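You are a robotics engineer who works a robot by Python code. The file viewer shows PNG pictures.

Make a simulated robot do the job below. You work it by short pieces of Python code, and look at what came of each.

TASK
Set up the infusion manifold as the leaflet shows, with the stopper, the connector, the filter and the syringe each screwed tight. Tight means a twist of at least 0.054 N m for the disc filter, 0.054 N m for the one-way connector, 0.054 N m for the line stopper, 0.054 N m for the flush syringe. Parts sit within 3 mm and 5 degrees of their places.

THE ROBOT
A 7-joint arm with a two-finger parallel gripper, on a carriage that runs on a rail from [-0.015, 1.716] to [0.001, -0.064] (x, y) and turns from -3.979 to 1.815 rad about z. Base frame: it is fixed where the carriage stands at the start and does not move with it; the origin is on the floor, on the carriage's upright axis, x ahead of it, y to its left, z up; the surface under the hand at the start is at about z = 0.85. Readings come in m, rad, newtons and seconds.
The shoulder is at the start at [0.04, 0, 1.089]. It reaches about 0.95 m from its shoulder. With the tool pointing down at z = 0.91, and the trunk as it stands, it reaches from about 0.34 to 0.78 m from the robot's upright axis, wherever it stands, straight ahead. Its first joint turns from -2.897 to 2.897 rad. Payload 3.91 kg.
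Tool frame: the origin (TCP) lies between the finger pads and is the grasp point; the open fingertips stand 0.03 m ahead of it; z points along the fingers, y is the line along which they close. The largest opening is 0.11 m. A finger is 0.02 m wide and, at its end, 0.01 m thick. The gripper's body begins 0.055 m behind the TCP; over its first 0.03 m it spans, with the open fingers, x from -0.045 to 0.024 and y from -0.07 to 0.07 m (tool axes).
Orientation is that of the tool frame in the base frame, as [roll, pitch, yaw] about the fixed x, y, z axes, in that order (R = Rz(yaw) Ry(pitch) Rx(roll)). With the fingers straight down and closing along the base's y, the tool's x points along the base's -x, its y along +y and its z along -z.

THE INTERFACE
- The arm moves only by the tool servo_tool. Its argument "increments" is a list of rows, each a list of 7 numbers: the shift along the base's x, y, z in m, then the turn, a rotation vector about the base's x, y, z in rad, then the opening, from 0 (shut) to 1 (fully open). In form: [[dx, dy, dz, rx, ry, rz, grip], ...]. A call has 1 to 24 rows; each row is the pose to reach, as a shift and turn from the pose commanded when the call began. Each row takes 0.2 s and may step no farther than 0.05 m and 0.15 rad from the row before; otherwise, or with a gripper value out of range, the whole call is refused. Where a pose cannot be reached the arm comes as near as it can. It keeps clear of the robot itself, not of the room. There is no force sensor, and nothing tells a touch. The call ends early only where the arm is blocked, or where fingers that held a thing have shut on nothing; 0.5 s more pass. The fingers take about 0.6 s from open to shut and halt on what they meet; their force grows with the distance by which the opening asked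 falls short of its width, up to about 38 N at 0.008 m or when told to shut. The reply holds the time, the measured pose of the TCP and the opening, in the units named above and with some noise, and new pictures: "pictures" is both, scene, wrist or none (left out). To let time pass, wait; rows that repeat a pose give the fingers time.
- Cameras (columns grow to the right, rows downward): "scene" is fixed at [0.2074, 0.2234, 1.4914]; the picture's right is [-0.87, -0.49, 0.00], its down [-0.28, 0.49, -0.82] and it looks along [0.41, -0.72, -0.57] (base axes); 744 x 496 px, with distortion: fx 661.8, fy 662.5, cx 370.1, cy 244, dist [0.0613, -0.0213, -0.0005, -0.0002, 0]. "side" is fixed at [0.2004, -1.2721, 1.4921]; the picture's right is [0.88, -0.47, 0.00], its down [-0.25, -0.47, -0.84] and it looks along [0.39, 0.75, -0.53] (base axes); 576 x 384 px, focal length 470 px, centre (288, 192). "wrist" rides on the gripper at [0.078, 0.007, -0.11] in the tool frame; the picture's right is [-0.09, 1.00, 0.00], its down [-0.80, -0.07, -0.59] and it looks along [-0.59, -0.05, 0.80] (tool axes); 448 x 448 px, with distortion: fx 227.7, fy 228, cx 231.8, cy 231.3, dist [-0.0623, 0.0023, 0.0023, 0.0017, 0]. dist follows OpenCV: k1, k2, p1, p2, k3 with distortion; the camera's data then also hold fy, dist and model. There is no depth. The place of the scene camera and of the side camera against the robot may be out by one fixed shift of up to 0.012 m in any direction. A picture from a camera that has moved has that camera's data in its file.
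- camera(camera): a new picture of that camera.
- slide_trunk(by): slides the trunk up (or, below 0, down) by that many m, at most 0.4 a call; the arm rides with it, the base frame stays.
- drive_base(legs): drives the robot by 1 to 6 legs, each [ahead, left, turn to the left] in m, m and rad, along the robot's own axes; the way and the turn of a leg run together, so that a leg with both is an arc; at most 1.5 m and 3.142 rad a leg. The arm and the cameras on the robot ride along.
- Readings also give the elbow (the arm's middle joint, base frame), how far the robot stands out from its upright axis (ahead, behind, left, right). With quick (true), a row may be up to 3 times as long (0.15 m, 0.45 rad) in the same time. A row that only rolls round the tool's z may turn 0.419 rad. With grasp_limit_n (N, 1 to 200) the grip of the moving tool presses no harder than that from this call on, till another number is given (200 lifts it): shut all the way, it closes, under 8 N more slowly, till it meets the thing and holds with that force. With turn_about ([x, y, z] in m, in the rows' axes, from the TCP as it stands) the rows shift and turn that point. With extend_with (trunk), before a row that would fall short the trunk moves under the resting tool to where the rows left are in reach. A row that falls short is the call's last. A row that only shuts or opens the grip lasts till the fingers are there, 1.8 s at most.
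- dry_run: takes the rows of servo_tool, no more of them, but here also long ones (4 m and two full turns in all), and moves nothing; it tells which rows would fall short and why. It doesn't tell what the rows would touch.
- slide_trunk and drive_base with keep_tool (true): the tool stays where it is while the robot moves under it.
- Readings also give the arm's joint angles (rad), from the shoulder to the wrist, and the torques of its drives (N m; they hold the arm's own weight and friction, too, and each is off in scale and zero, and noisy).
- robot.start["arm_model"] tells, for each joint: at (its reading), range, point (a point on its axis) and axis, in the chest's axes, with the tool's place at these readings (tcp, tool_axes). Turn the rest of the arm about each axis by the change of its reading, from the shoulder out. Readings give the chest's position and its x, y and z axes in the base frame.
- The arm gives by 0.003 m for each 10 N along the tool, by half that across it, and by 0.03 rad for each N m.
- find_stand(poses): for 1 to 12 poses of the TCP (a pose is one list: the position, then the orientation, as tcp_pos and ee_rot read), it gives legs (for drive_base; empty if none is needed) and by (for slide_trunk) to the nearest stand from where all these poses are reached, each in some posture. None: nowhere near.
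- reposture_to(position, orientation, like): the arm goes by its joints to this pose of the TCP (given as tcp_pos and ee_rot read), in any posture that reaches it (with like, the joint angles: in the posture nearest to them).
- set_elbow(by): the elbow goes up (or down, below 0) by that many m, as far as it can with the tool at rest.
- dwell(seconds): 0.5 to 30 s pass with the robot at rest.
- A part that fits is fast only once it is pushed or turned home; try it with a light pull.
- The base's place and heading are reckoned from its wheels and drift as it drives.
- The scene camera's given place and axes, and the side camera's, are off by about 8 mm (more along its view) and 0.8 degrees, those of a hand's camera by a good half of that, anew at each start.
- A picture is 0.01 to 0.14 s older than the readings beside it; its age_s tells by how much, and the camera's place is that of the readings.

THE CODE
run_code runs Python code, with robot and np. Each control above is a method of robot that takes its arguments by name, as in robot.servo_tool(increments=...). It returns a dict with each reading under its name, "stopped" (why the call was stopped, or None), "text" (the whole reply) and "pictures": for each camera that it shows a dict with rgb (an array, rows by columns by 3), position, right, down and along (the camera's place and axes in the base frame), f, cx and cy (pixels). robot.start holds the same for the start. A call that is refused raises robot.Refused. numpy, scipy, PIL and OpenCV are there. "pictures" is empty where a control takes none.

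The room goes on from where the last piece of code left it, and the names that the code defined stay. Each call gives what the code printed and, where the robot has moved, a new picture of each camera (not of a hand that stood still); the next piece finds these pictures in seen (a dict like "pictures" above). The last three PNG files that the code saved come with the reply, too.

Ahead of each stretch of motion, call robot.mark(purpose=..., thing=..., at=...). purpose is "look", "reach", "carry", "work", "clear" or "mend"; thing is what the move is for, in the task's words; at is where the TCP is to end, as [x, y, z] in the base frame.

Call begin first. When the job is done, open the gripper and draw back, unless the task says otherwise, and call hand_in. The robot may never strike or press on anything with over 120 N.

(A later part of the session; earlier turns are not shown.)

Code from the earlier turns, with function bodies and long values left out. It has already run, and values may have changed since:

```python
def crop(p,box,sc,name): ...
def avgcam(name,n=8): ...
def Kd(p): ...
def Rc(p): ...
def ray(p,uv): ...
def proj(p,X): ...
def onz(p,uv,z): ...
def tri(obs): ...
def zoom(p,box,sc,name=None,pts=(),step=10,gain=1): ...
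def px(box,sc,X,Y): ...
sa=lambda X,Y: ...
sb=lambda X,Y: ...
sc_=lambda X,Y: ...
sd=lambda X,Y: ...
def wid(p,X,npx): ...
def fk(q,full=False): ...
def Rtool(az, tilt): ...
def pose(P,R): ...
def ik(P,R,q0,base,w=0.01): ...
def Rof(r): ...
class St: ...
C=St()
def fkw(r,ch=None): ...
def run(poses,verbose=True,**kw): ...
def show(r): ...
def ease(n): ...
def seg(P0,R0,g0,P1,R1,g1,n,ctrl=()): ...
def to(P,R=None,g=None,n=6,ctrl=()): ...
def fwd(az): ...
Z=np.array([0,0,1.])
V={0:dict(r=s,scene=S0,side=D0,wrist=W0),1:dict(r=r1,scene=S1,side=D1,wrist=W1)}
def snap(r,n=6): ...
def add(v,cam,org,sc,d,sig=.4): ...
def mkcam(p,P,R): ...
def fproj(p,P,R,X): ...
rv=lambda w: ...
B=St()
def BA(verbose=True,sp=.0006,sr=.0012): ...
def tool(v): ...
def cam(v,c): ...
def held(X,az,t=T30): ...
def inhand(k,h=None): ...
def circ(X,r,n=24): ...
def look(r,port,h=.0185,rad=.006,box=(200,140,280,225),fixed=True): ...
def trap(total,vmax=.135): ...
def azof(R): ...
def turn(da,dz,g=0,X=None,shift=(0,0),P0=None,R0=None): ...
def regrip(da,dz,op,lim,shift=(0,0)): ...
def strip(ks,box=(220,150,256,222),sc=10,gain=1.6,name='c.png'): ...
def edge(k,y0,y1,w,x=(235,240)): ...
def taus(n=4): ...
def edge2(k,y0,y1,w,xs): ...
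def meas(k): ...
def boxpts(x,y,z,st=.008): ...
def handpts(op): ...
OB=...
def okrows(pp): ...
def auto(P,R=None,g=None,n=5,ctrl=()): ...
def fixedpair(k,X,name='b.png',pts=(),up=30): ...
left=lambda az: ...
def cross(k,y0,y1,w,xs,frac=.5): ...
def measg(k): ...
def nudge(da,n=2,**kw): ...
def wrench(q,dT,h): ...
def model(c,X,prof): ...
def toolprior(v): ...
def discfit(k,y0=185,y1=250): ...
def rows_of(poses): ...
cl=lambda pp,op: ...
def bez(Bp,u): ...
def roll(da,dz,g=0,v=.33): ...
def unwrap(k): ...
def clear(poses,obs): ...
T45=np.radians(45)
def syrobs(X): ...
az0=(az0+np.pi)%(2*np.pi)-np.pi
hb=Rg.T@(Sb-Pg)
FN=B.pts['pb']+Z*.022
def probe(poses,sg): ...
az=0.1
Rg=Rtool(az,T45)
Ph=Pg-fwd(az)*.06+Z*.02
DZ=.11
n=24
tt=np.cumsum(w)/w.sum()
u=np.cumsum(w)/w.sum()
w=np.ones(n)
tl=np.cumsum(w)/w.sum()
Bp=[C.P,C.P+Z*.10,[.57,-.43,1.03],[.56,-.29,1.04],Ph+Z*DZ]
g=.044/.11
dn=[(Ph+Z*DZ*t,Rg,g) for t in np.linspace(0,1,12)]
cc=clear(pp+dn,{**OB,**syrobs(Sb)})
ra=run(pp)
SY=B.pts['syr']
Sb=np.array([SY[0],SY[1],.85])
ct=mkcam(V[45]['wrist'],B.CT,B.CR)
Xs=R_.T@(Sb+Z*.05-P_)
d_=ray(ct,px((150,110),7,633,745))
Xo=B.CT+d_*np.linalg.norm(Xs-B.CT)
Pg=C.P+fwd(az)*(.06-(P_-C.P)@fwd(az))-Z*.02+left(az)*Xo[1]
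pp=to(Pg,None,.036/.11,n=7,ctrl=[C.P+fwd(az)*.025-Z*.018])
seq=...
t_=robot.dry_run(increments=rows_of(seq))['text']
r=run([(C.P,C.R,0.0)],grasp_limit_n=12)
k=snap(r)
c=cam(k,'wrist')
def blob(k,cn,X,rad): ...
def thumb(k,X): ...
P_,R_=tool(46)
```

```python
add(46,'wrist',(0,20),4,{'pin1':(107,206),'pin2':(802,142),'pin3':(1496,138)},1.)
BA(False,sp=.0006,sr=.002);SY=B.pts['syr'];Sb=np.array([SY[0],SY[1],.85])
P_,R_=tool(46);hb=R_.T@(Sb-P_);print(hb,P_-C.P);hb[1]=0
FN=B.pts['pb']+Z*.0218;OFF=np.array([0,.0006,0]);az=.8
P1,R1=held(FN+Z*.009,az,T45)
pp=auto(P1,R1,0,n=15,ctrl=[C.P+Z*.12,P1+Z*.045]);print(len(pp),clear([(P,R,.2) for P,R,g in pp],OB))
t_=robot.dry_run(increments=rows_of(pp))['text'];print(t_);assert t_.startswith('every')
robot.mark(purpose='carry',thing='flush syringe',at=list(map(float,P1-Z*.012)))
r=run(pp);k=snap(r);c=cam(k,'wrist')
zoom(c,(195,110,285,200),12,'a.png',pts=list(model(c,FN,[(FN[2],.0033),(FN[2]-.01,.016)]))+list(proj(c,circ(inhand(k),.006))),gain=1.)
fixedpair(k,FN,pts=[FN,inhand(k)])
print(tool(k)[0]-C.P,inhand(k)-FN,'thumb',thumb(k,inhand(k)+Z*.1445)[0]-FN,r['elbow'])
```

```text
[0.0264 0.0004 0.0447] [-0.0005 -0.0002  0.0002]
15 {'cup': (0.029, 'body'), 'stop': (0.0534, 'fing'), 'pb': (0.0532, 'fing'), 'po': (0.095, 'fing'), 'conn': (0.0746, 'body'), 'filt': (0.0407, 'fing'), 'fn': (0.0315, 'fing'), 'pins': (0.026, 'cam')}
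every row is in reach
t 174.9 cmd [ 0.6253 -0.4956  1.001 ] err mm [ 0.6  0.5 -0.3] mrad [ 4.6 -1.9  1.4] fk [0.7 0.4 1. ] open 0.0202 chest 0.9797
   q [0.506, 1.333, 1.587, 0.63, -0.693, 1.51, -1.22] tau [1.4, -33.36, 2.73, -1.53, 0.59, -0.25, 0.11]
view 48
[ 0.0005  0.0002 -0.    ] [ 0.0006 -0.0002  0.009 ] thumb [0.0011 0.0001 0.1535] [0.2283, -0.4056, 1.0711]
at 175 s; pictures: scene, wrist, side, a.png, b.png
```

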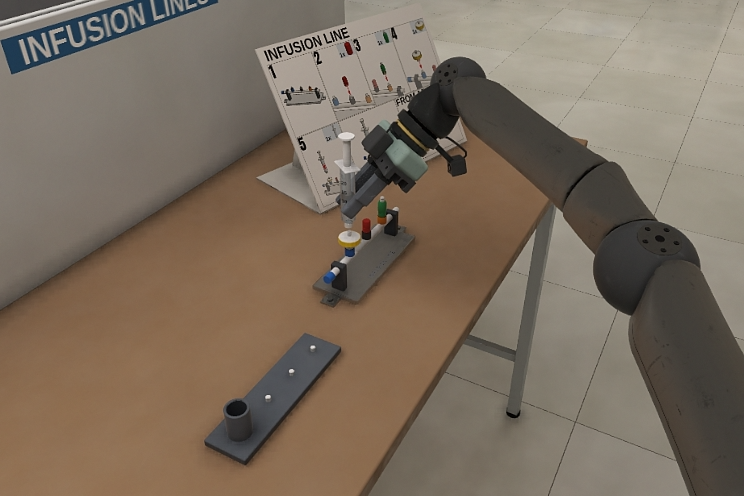

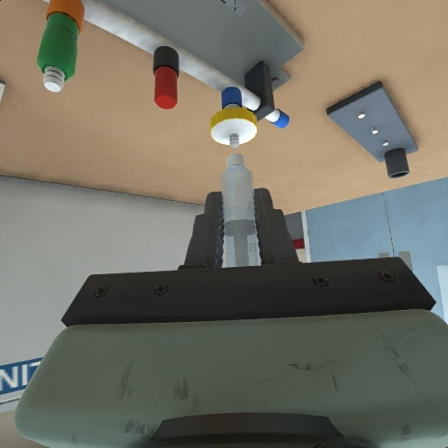

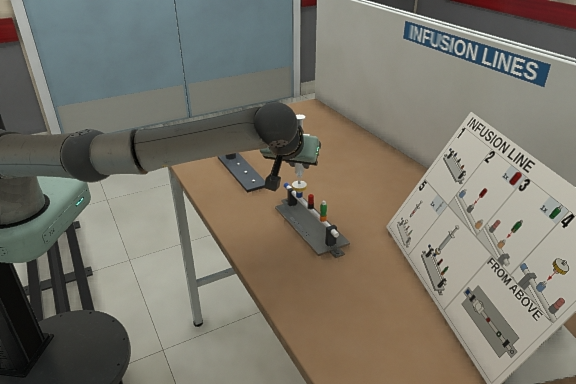

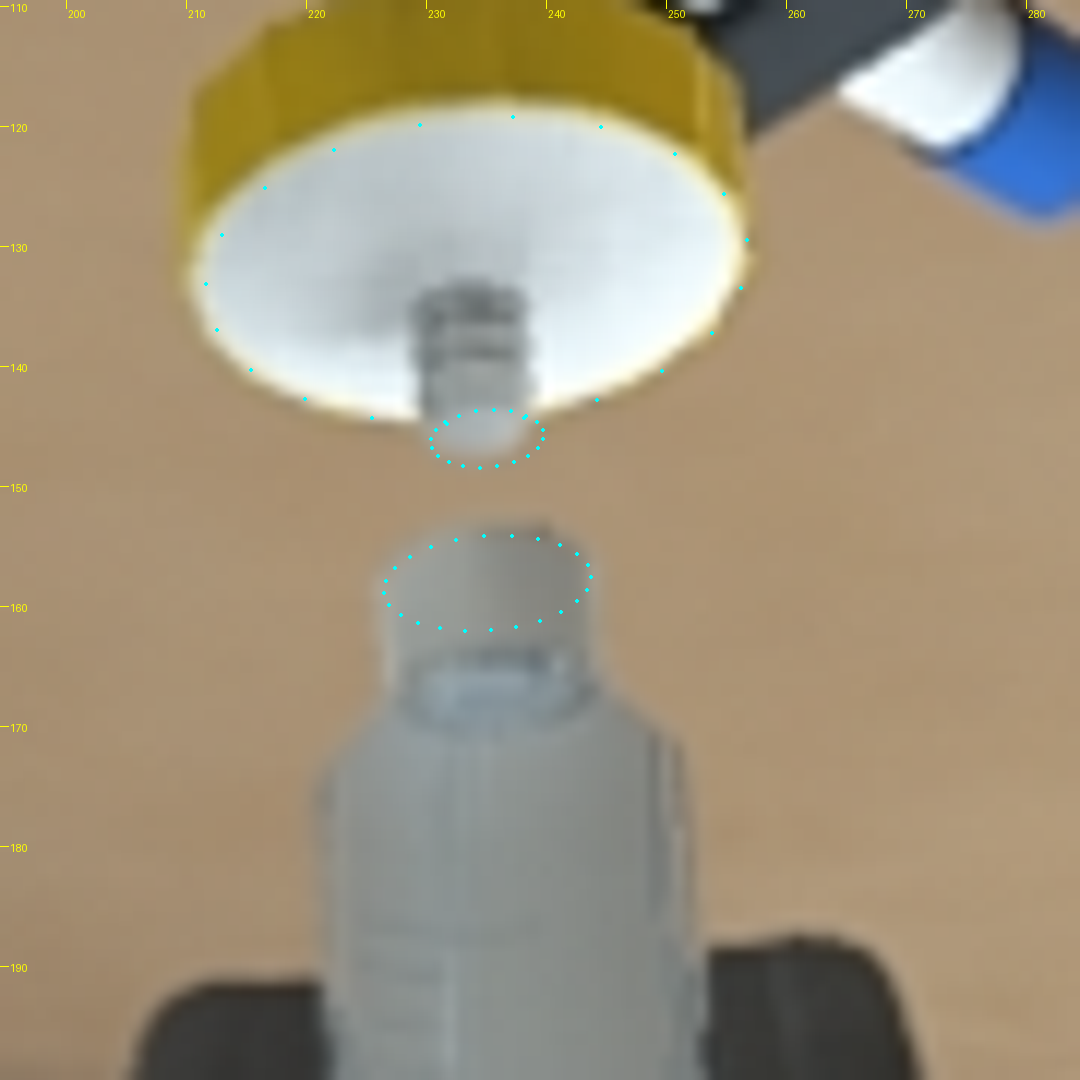

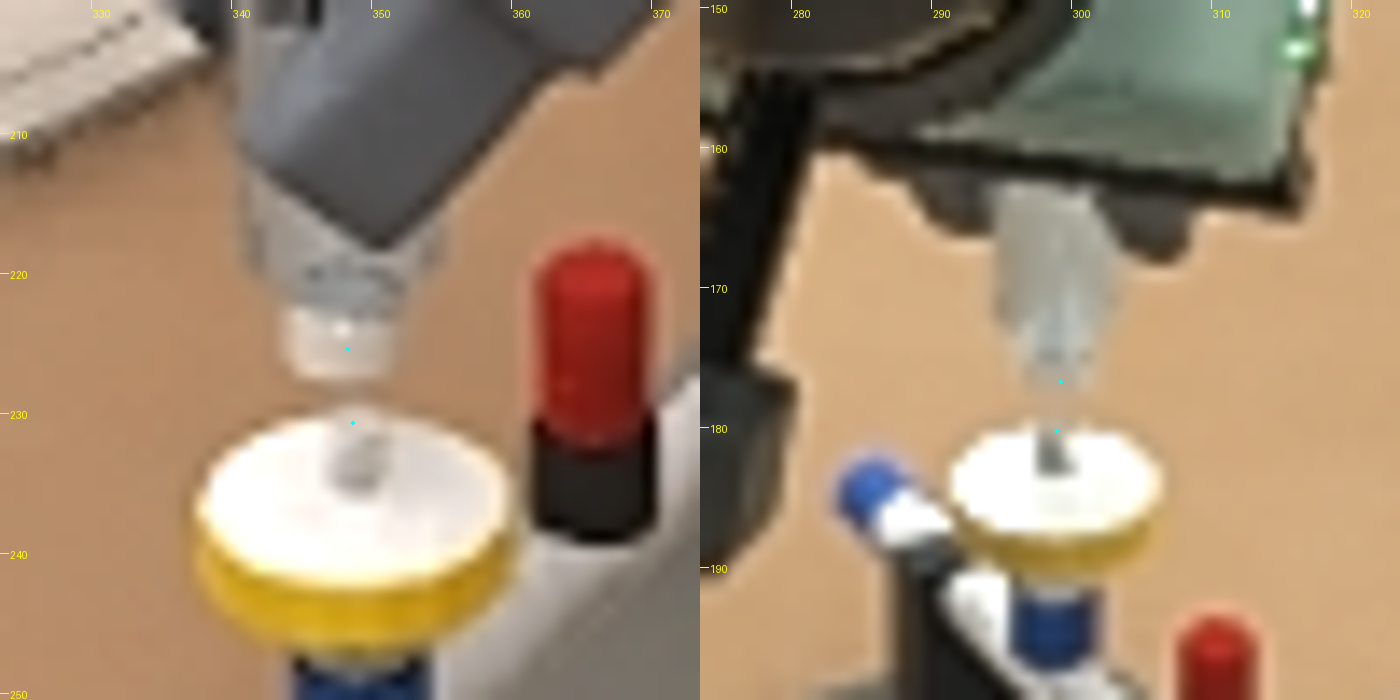

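```python
d=-fwd(az)*.001
r=run(to(C.P+d-Z*.0123,None,0,n=6,ctrl=[C.P+d*1.1-Z*.002,C.P+d-Z*.006]))
k=snap(r);c=cam(k,'wrist')
zoom(c,(195,110,285,200),12,'a.png',pts=list(model(c,FN,[(FN[2]-.01,.016)]))+list(proj(c,circ(inhand(k),.006))),gain=1.)
fixedpair(k,FN,pts=[FN,inhand(k)])
print(tool(k)[0]-C.P,inhand(k)-FN,'thumb',thumb(k,inhand(k)+Z*.1445)[0]-FN,r['elbow'])
pp=turn(-2.76,-.0008);print(len(pp),robot.dry_run(increments=rows_of(pp))['text'],probe(pp,1))
```

```text
t 176.2 cmd [ 0.6246 -0.4963  0.9887] err mm [-0.3  0.7  1.9] mrad [-0.4 -1.2  2.5] fk [0.9 0.3 2. ] open 0.0203 chest 0.9798
   q [0.52, 1.346, 1.58, 0.658, -0.693, 1.489, -1.225] tau [1.89, -30.04, 1.68, -1.48, 0.24, -0.17, 0.2]
view 49
[-0.0001  0.0005  0.0016] [-0.0008 -0.0008 -0.0017] thumb [ 0.0003 -0.0009  0.1427] [0.2245, -0.4119, 1.0671]
23 every row is in reach every row is in reach
at 176 s; pictures: scene, wrist, side, a.png, b.png
```

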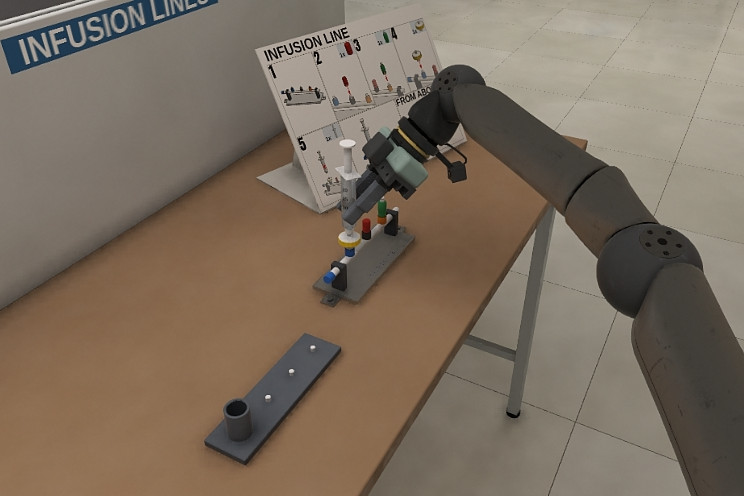

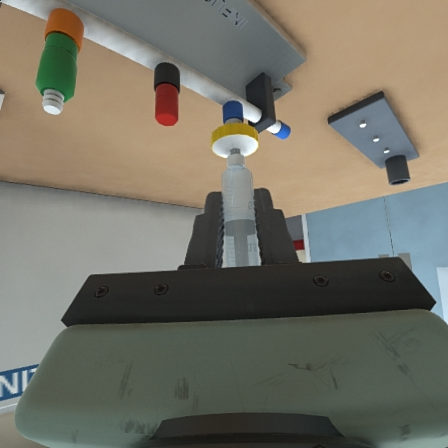

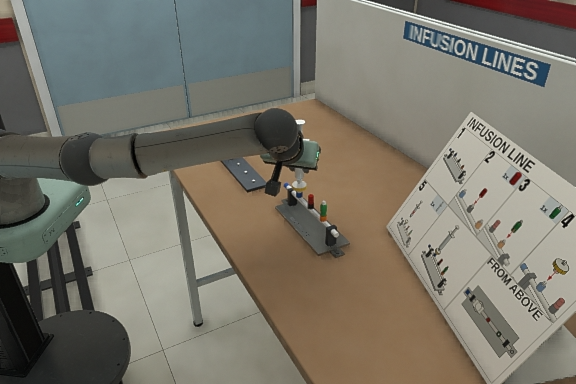

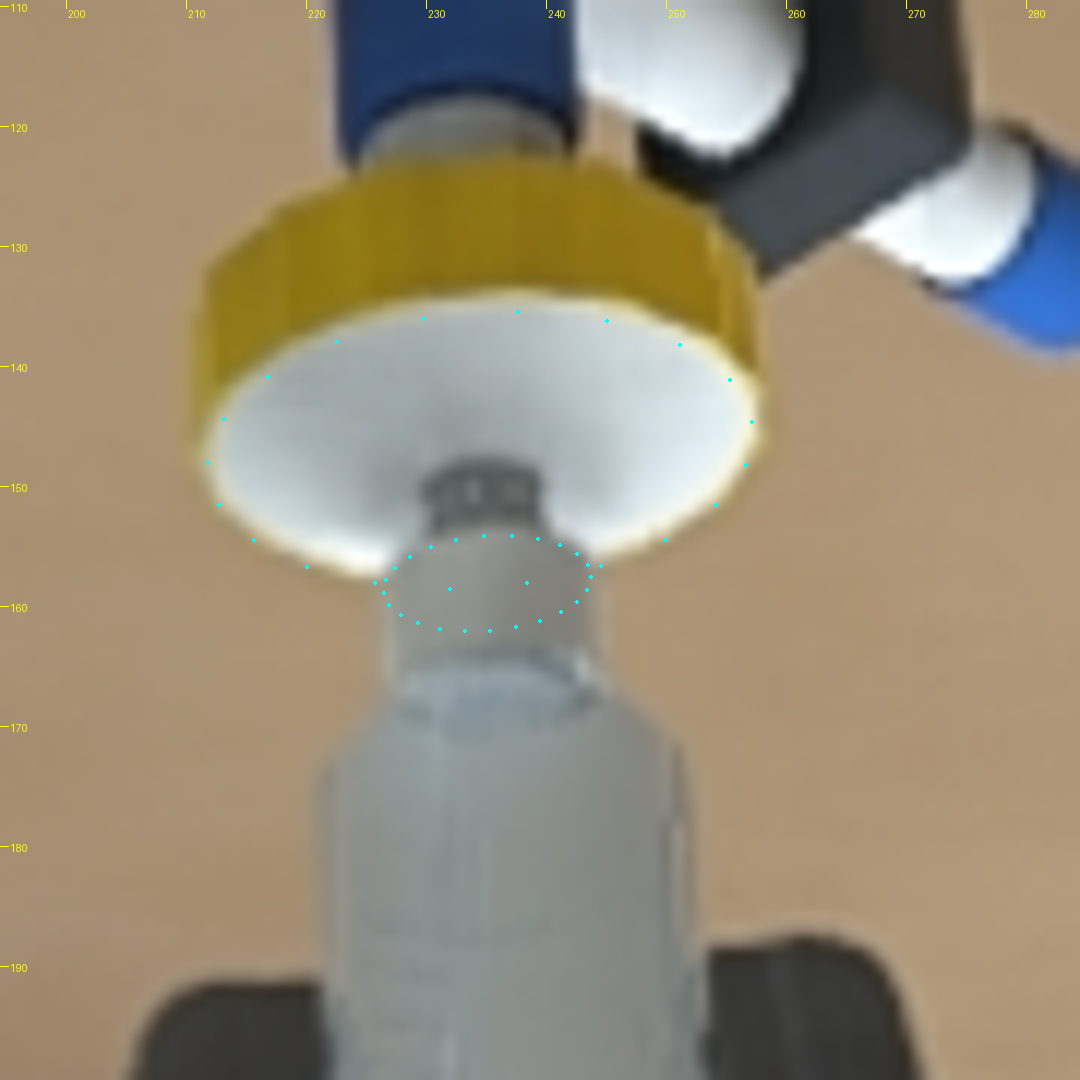

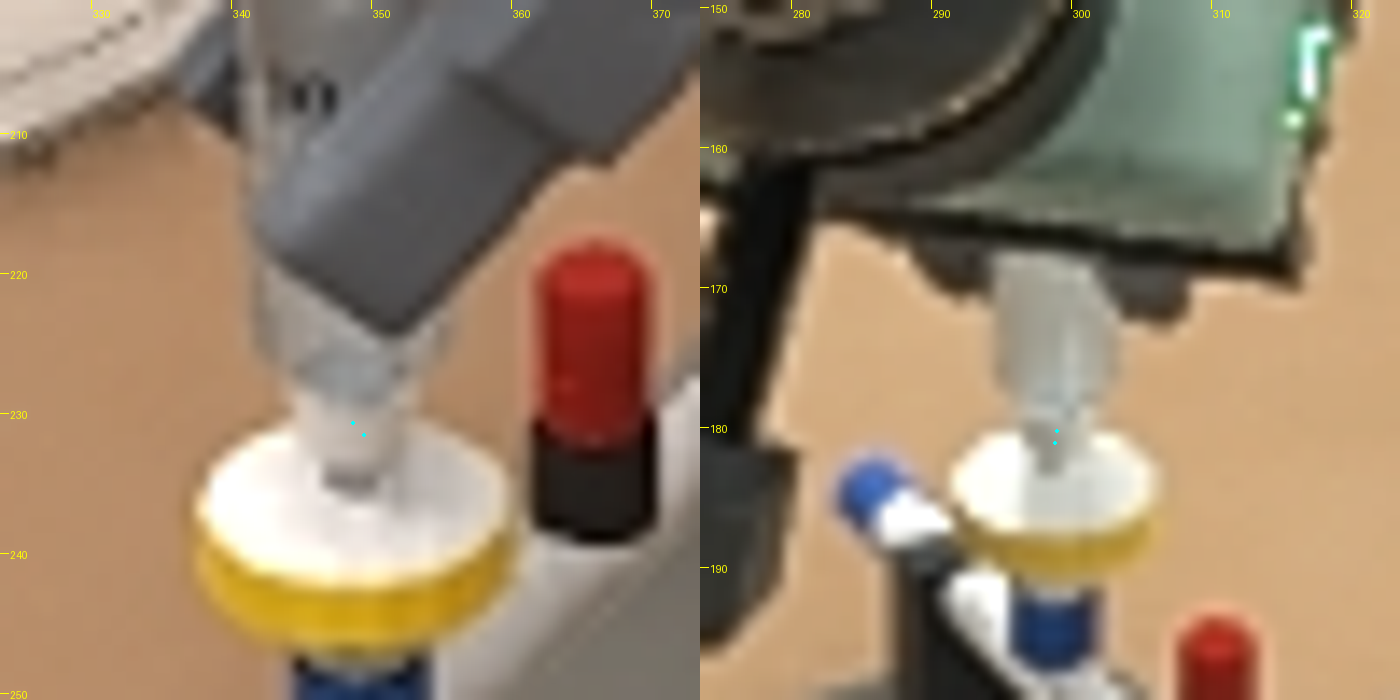

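```python
hb=hb+C.R.T@(fwd(az)*.0009);print(C.P+C.R@hb)
pp=turn(-2.76,-.0008,shift=(0,.0003))
robot.mark(purpose='work',thing='flush syringe',at=list(map(float,pp[-1][0])))
r=run(pp);k=snap(r)
strip([49,k],box=(195,110,285,265),sc=7,gain=1.1,name='a.png')
fixedpair(k,FN,up=100)
print(tool(k)[0]-C.P,inhand(k)-FN,r['elbow'])
```

```text
[ 0.6343 -0.4864  0.9384]
t 181.3 cmd [ 0.6395 -0.4733  0.9879] err mm [-0.2 -0.8  0.6] mrad [-0.8  2.3 -5.4] fk [-0.5 -1.2  0.2] open 0.0202 chest 0.9769
   q [-0.157, 1.042, 0.293, 0.665, -1.033, 1.576, 1.735] tau [1.01, -31.18, -1.84, -6.25, -0.28, 0.16, 0.21]
view 50
[-0.0003 -0.0004  0.0004] [-0.0005 -0.0007 -0.0037] [0.3504, -0.234, 1.1379]
at 181 s; pictures: scene, wrist, side, a.png, b.png
```

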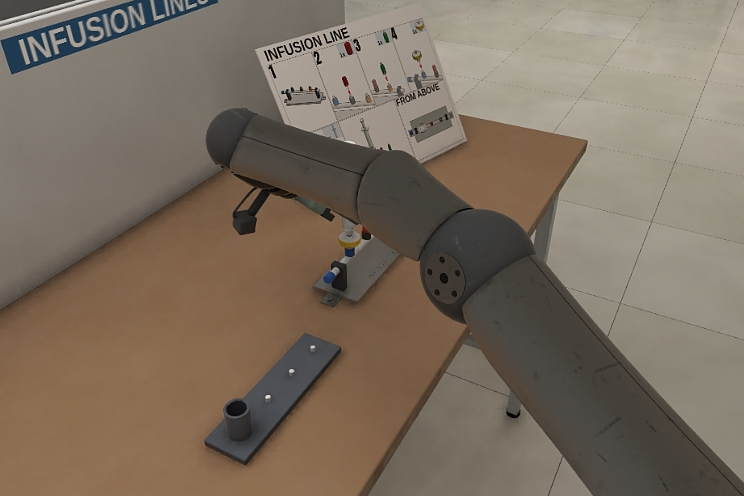

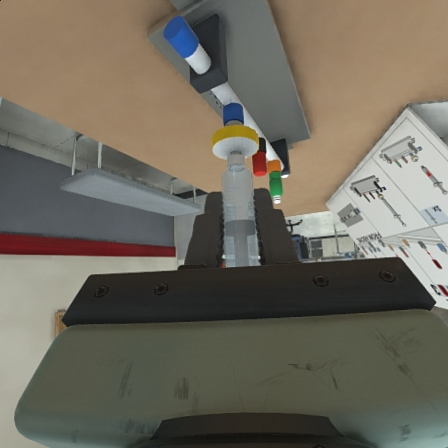

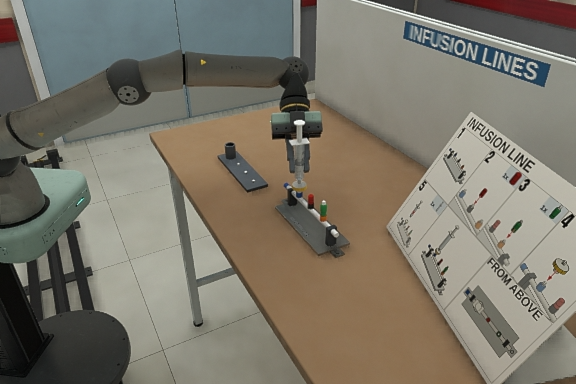

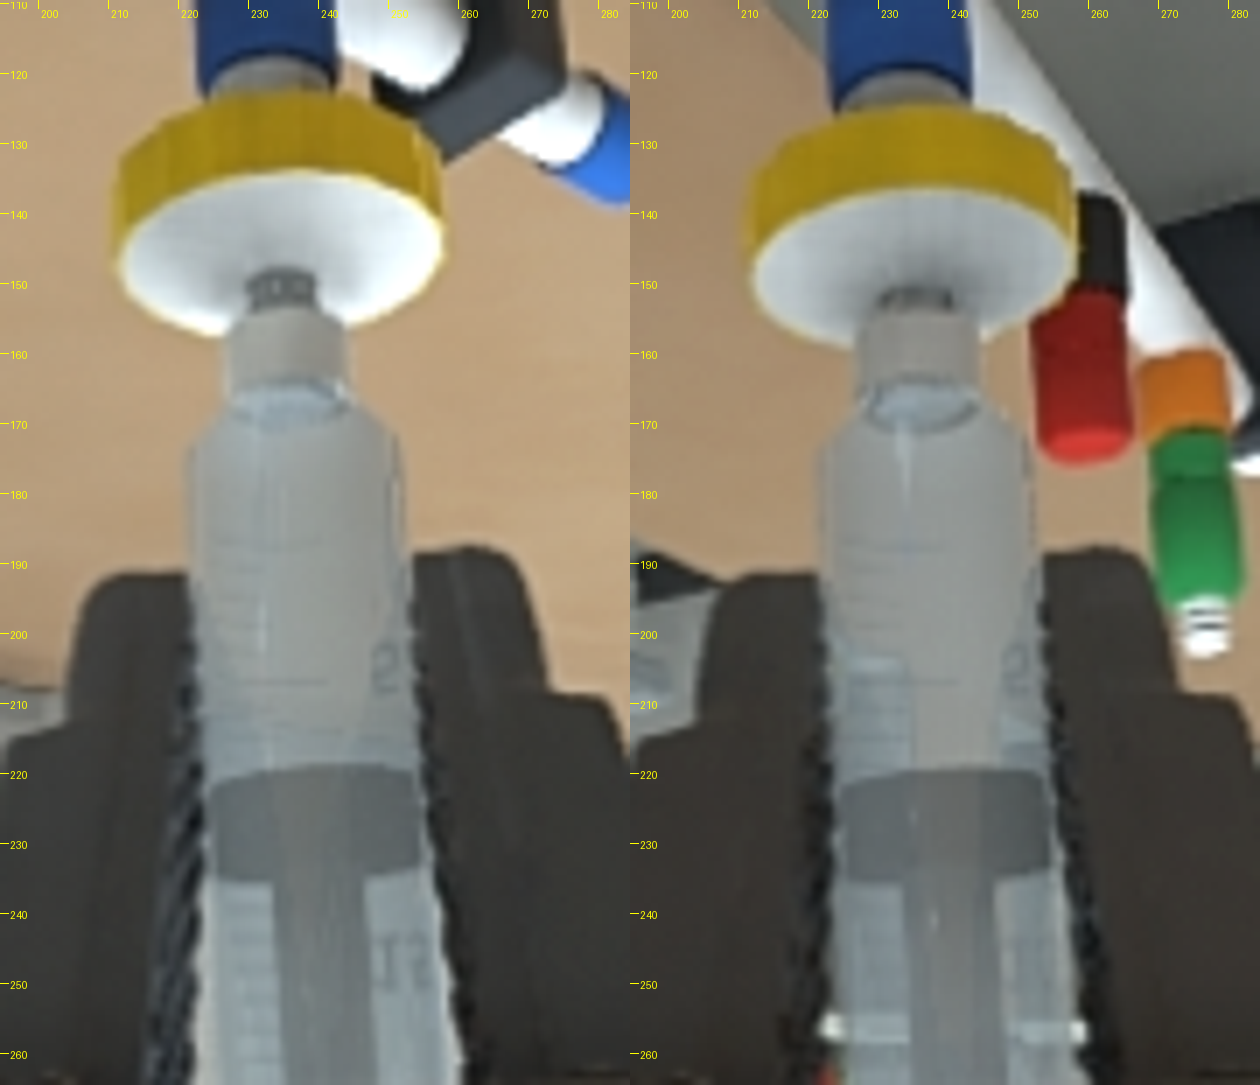

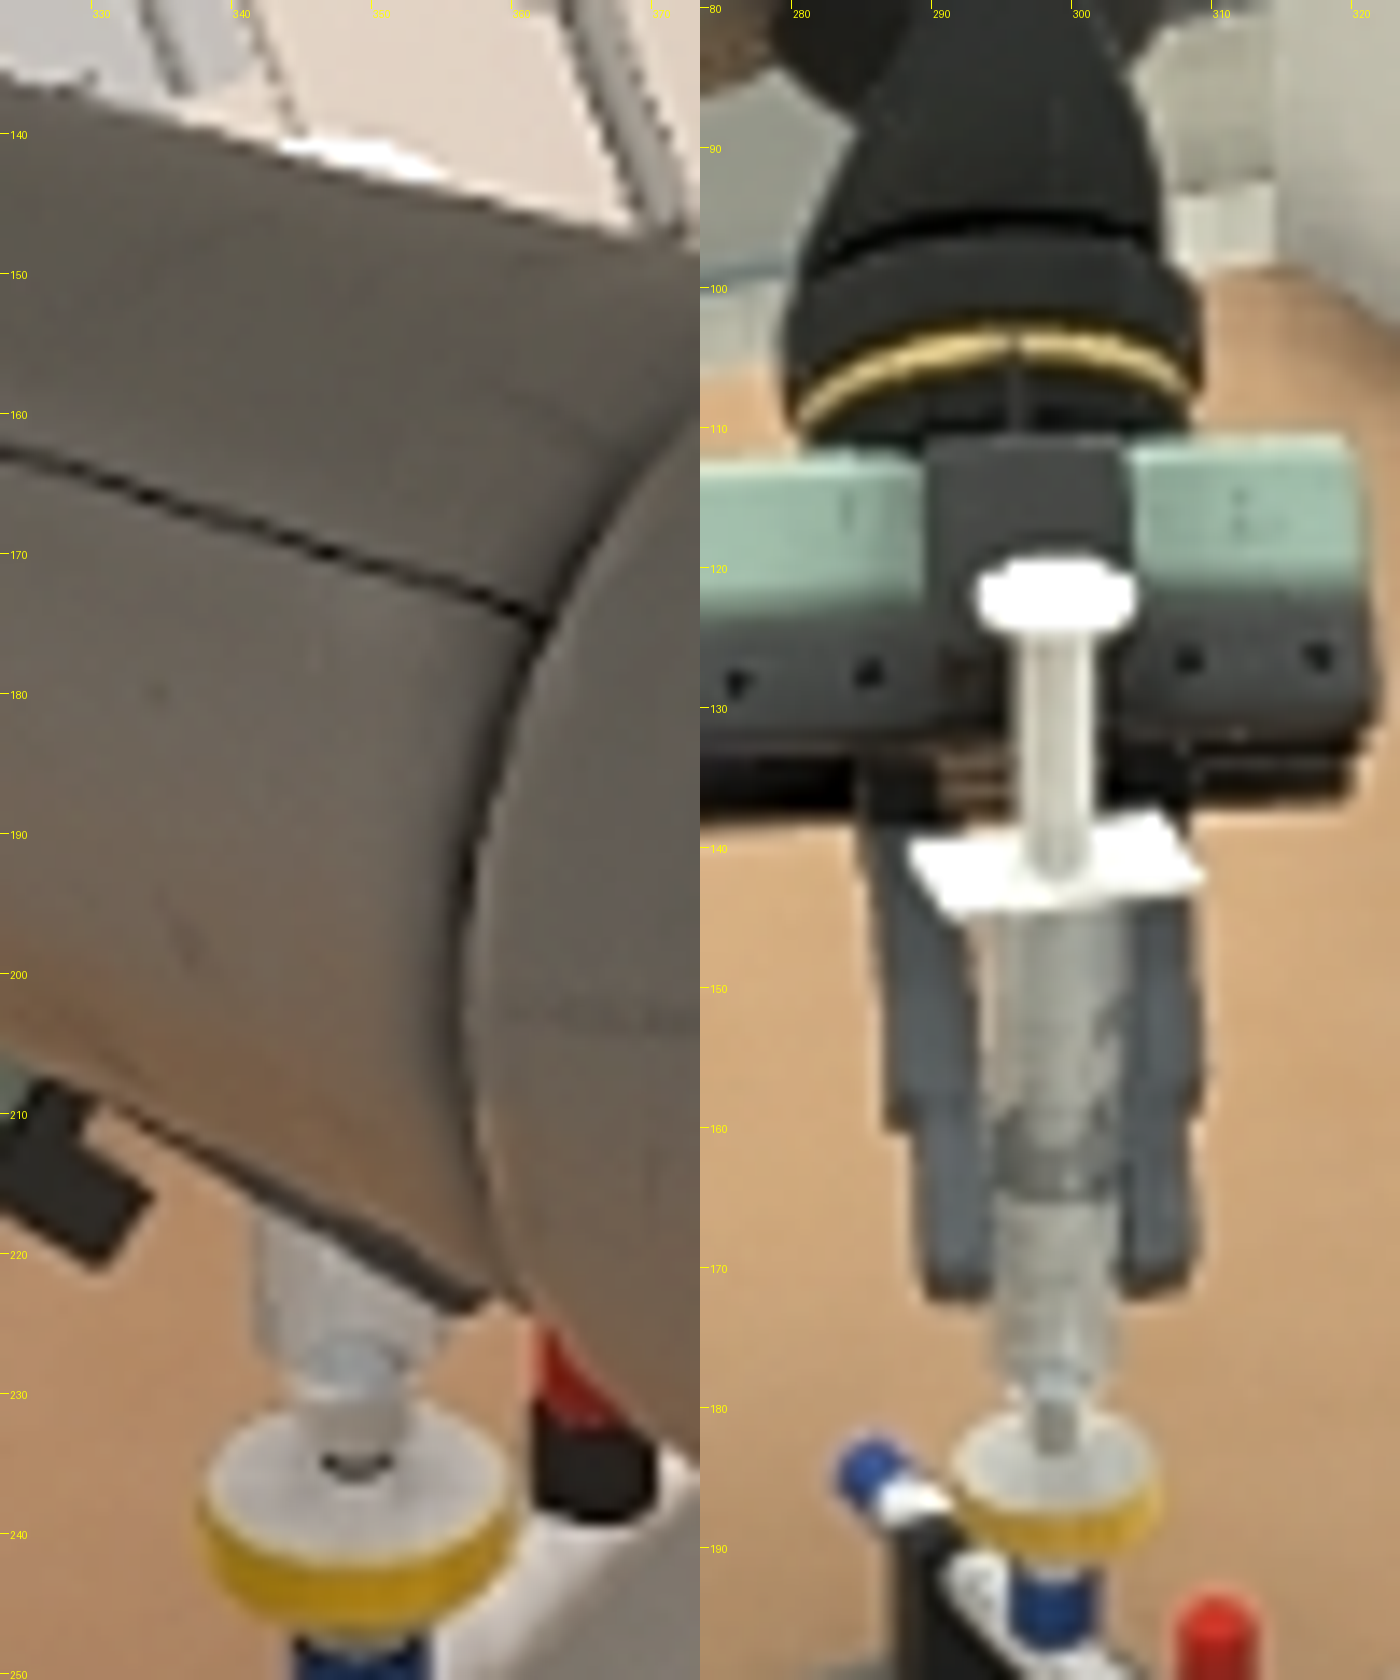

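```python
t_=robot.dry_run(increments=rows_of(turn(2.76,.0004,.038/.11)))['text'];assert t_.startswith('every'),t_
r=regrip(2.76,.0004,.038,12);k0=snap(r)
th=thumb(k0,FN+Z*.141)[0]-FN;print('thumb',th)
assert np.abs(th[:2]).max()<.003
r=run(turn(-2.76,-.0013));k=snap(r)
strip([50,k0,k],box=(200,110,275,265),sc=7,gain=1.1,name='a.png')
print(blob(50,'side',FN+Z*.141,8),blob(k,'side',FN+Z*.141,8))
```

```text
t 186.7 cmd [ 0.6246 -0.496   0.9883] err mm [0.7 0.9 0.2] mrad [-2.   1.4  0.2] fk [0.1 0.1 1. ] open 0.0383 chest 0.9796
   q [0.527, 1.339, 1.559, 0.672, -0.675, 1.477, -1.225] tau [1.4, -33.04, 2.71, -1.48, 0.54, -0.32, 0.16]
t 188.3 cmd [ 0.6246 -0.496   0.9883] err mm [0.7 0.7 0.2] mrad [-2.   1.4  0.2] fk [0.4 0.3 0.4] open 0.0208 chest 0.9796
   q [0.525, 1.339, 1.557, 0.67, -0.675, 1.478, -1.225] tau [0.8, -32.89, 2.85, -1.88, 0.63, -0.14, 0.11]
view 51
thumb [-0.0001 -0.      0.1413]
t 193.2 cmd [ 0.6395 -0.4733  0.987 ] err mm [-0.1 -0.8  0.4] mrad [ 1.9  3.5 -3.5] fk [-0.4 -0.2  0.7] open 0.0205 chest 0.98
   q [-0.168, 1.037, 0.257, 0.679, -1.002, 1.559, 1.735] tau [-0.32, -33.22, -1.24, -6.09, -0.1, 0.45, 0.15]
view 52
[298.9542 121.9386] [298.8158 122.5535]
at 193 s; pictures: scene, wrist, side, a.png
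```

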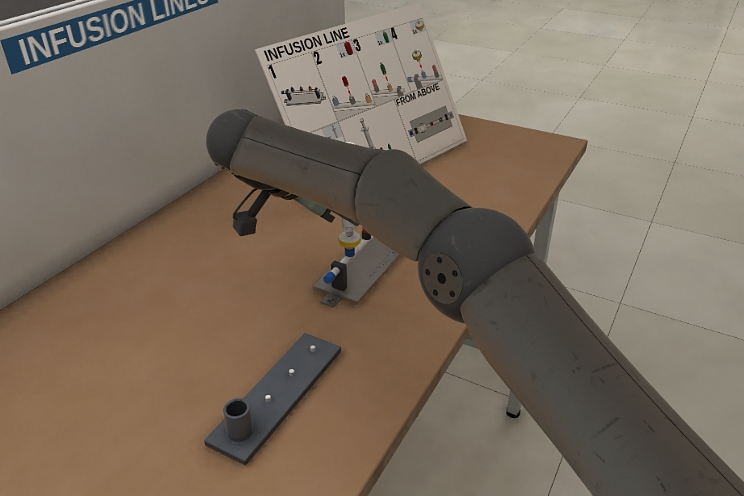

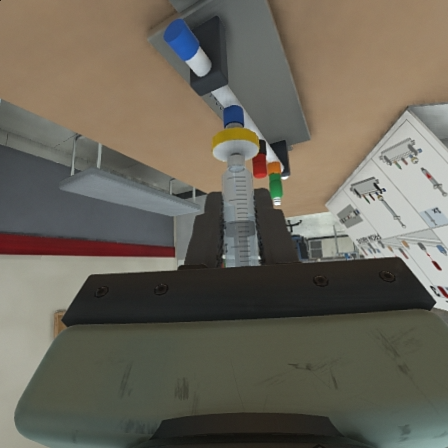

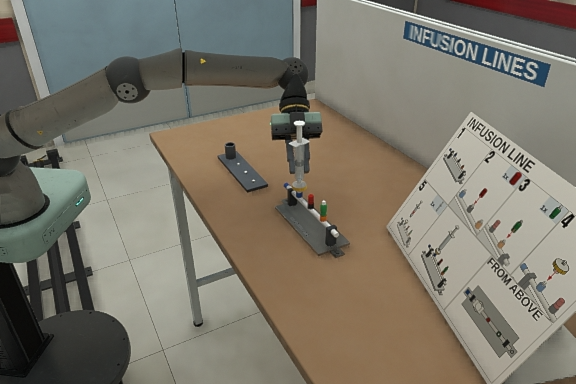

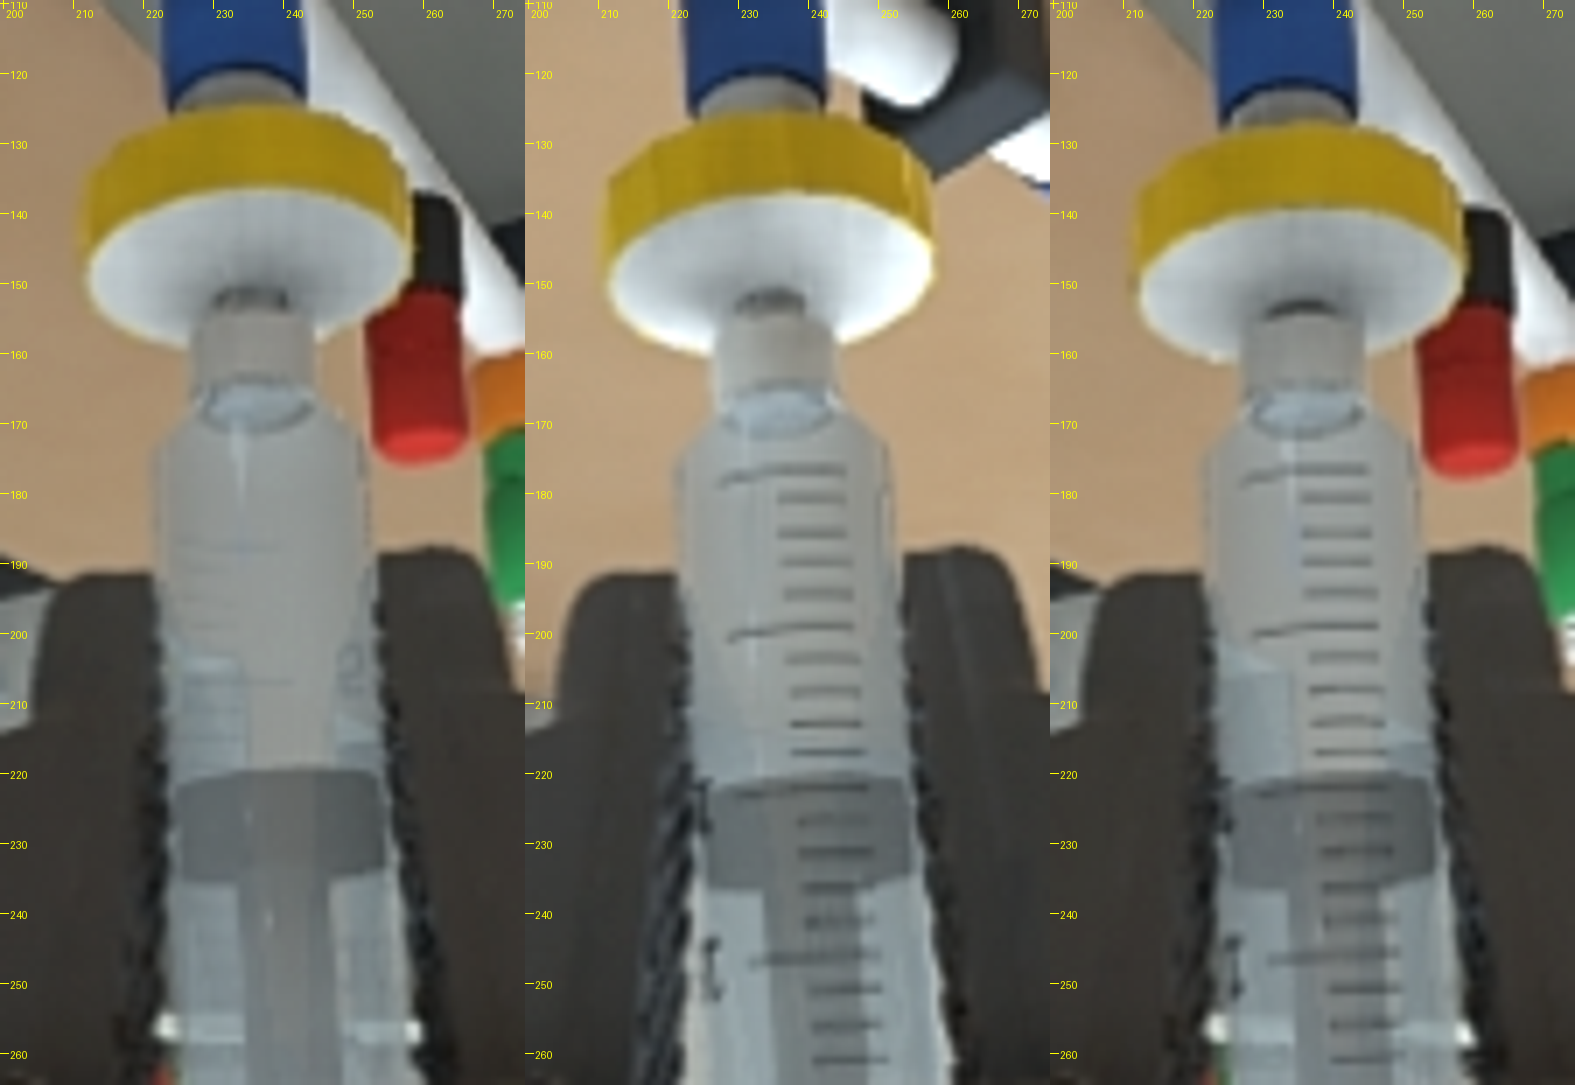

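```python
r=regrip(2.76,0,.038,12);k0=snap(r)
th=thumb(k0,FN+Z*.140)[0]-FN;print('thumb',th)
assert np.abs(th[:2]).max()<.003
r=run(turn(-2.76,-.0013));k=snap(r)
strip([52,k0,k],box=(200,110,275,265),sc=7,gain=1.1,name='a.png')
print(blob(k,'side',FN+Z*.139,8))
```

```text
t 198.7 cmd [ 0.6246 -0.496   0.987 ] err mm [0.4 0.6 0.4] mrad [ 0.4 -1.9  2.5] fk [-0.1  0.7 -0.2] open 0.0385 chest 0.9793
   q [0.531, 1.339, 1.55, 0.681, -0.665, 1.47, -1.227] tau [1.22, -33.3, 2.8, -1.36, 0.56, -0.32, 0.14]
t 200.2 cmd [ 0.6246 -0.496   0.987 ] err mm [0.7 0.3 0.4] mrad [-2.3 -0.3  3.8] fk [ 0.4  0.1 -0.3] open 0.0204 chest 0.9792
   q [0.529, 1.339, 1.55, 0.677, -0.667, 1.47, -1.229] tau [0.9, -32.77, 2.86, -1.8, 0.68, -0.1, 0.11]
view 53
thumb [-0.0003  0.0003  0.1399]
t 205.1 cmd [ 0.6395 -0.4733  0.9857] err mm [-0.3 -0.2  0. ] mrad [-2.   2.   1.3] fk [-0.3 -0.5  1. ] open 0.0203 chest 0.9798
   q [-0.173, 1.033, 0.239, 0.688, -0.99, 1.548, 1.737] tau [0.59, -33.28, -1.66, -6.65, -0.42, -0.1, 0.16]
view 54
[298.8718 123.3628]
at 205 s; pictures: scene, wrist, side, a.png
```

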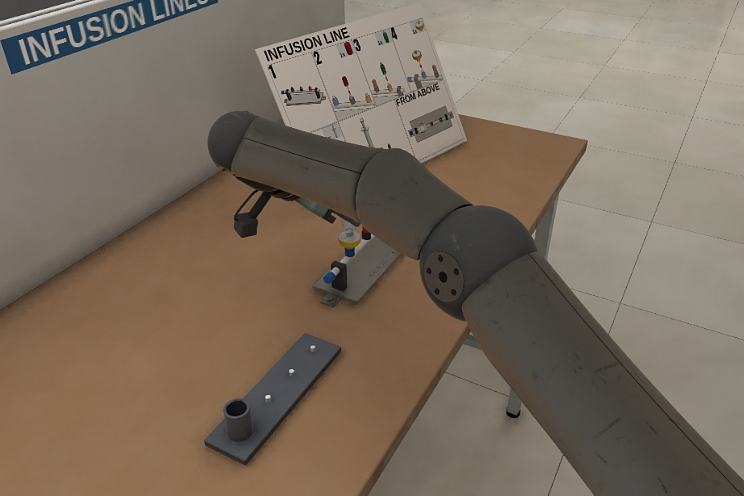

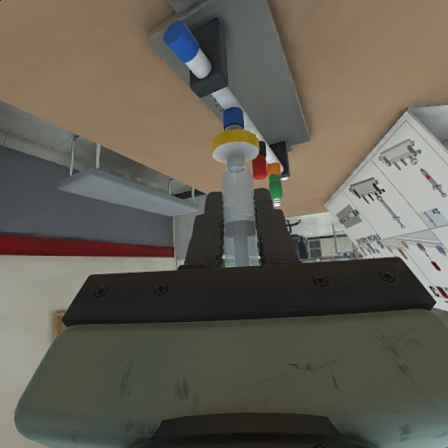

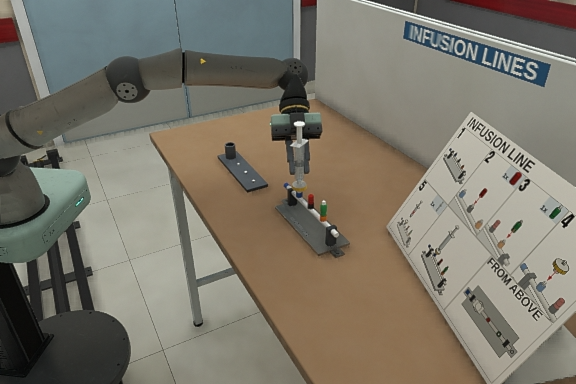

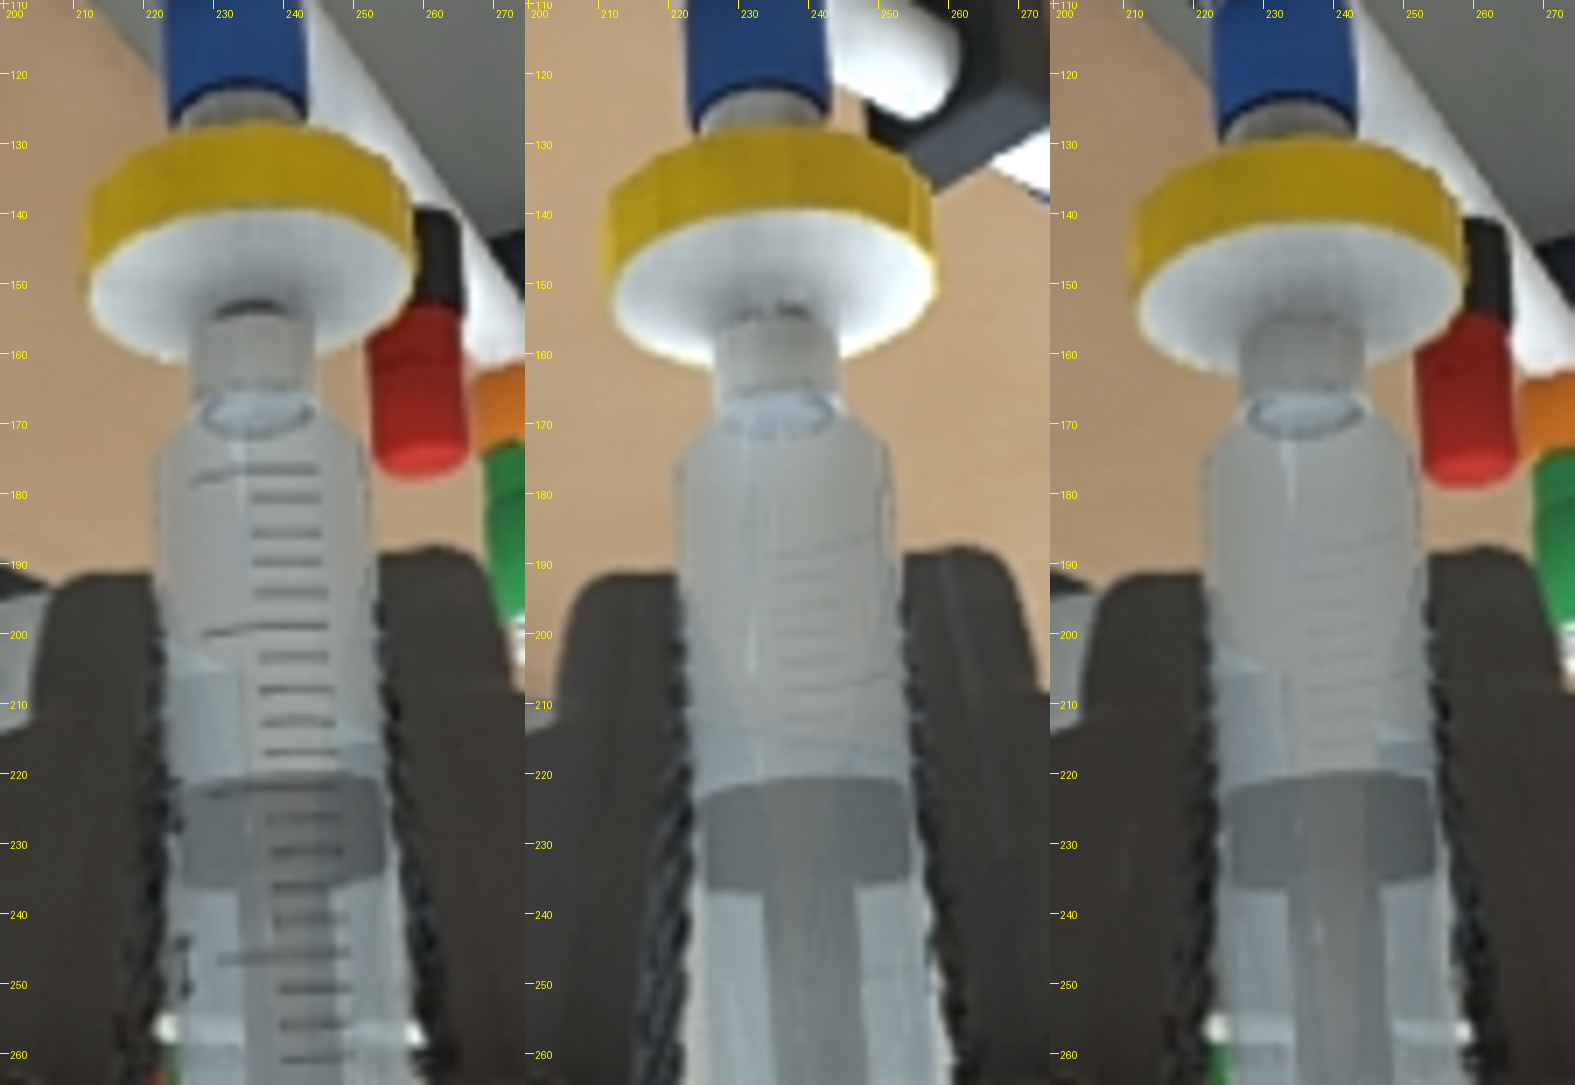

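```python
r=regrip(2.76,0,.038,13);k0=snap(r)
th=thumb(k0,FN+Z*.139)[0]-FN;print('thumb',th)
assert np.abs(th[:2]).max()<.003
r=run(turn(-2.76,-.0009));k=snap(r)
strip([54,k0,k],box=(200,110,275,265),sc=7,gain=1.1,name='a.png')
print(blob(k,'side',FN+Z*.138,8))
fixedpair(k,FN,up=100)
```

```text
t 210.6 cmd [ 0.6246 -0.496   0.9857] err mm [-1.2  0.2  0.6] mrad [ 1.1 -5.5  1.3] fk [-1.1 -1.   0.9] open 0.0383 chest 0.9796
   q [0.538, 1.34, 1.552, 0.689, -0.667, 1.463, -1.227] tau [1.21, -33.54, 2.82, -1.51, 0.56, -0.34, 0.14]
t 212.3 cmd [ 0.6246 -0.496   0.9857] err mm [-1.1  0.   0.6] mrad [ 1.3 -3.8 -1.2] fk [-0.3 -0.2  1. ] open 0.0202 chest 0.9796
   q [0.536, 1.34, 1.552, 0.688, -0.667, 1.463, -1.227] tau [0.88, -32.88, 2.96, -1.92, 0.62, -0.2, 0.1]
view 55
thumb [-0.0005  0.0004  0.1383]
t 217.2 cmd [ 0.6395 -0.4733  0.9848] err mm [-0.2  0.1  0.9] mrad [-0.7 -0.2  1.8] fk [-0.3  0.2 -0.1] open 0.0203 chest 0.9793
   q [-0.18, 1.03, 0.218, 0.695, -0.972, 1.539, 1.738] tau [1.19, -32.42, -1.55, -6.33, -0.23, -0.03, 0.26]
view 56
[299.3205 123.5416]
at 217 s; pictures: scene, wrist, side, a.png, b.png
```

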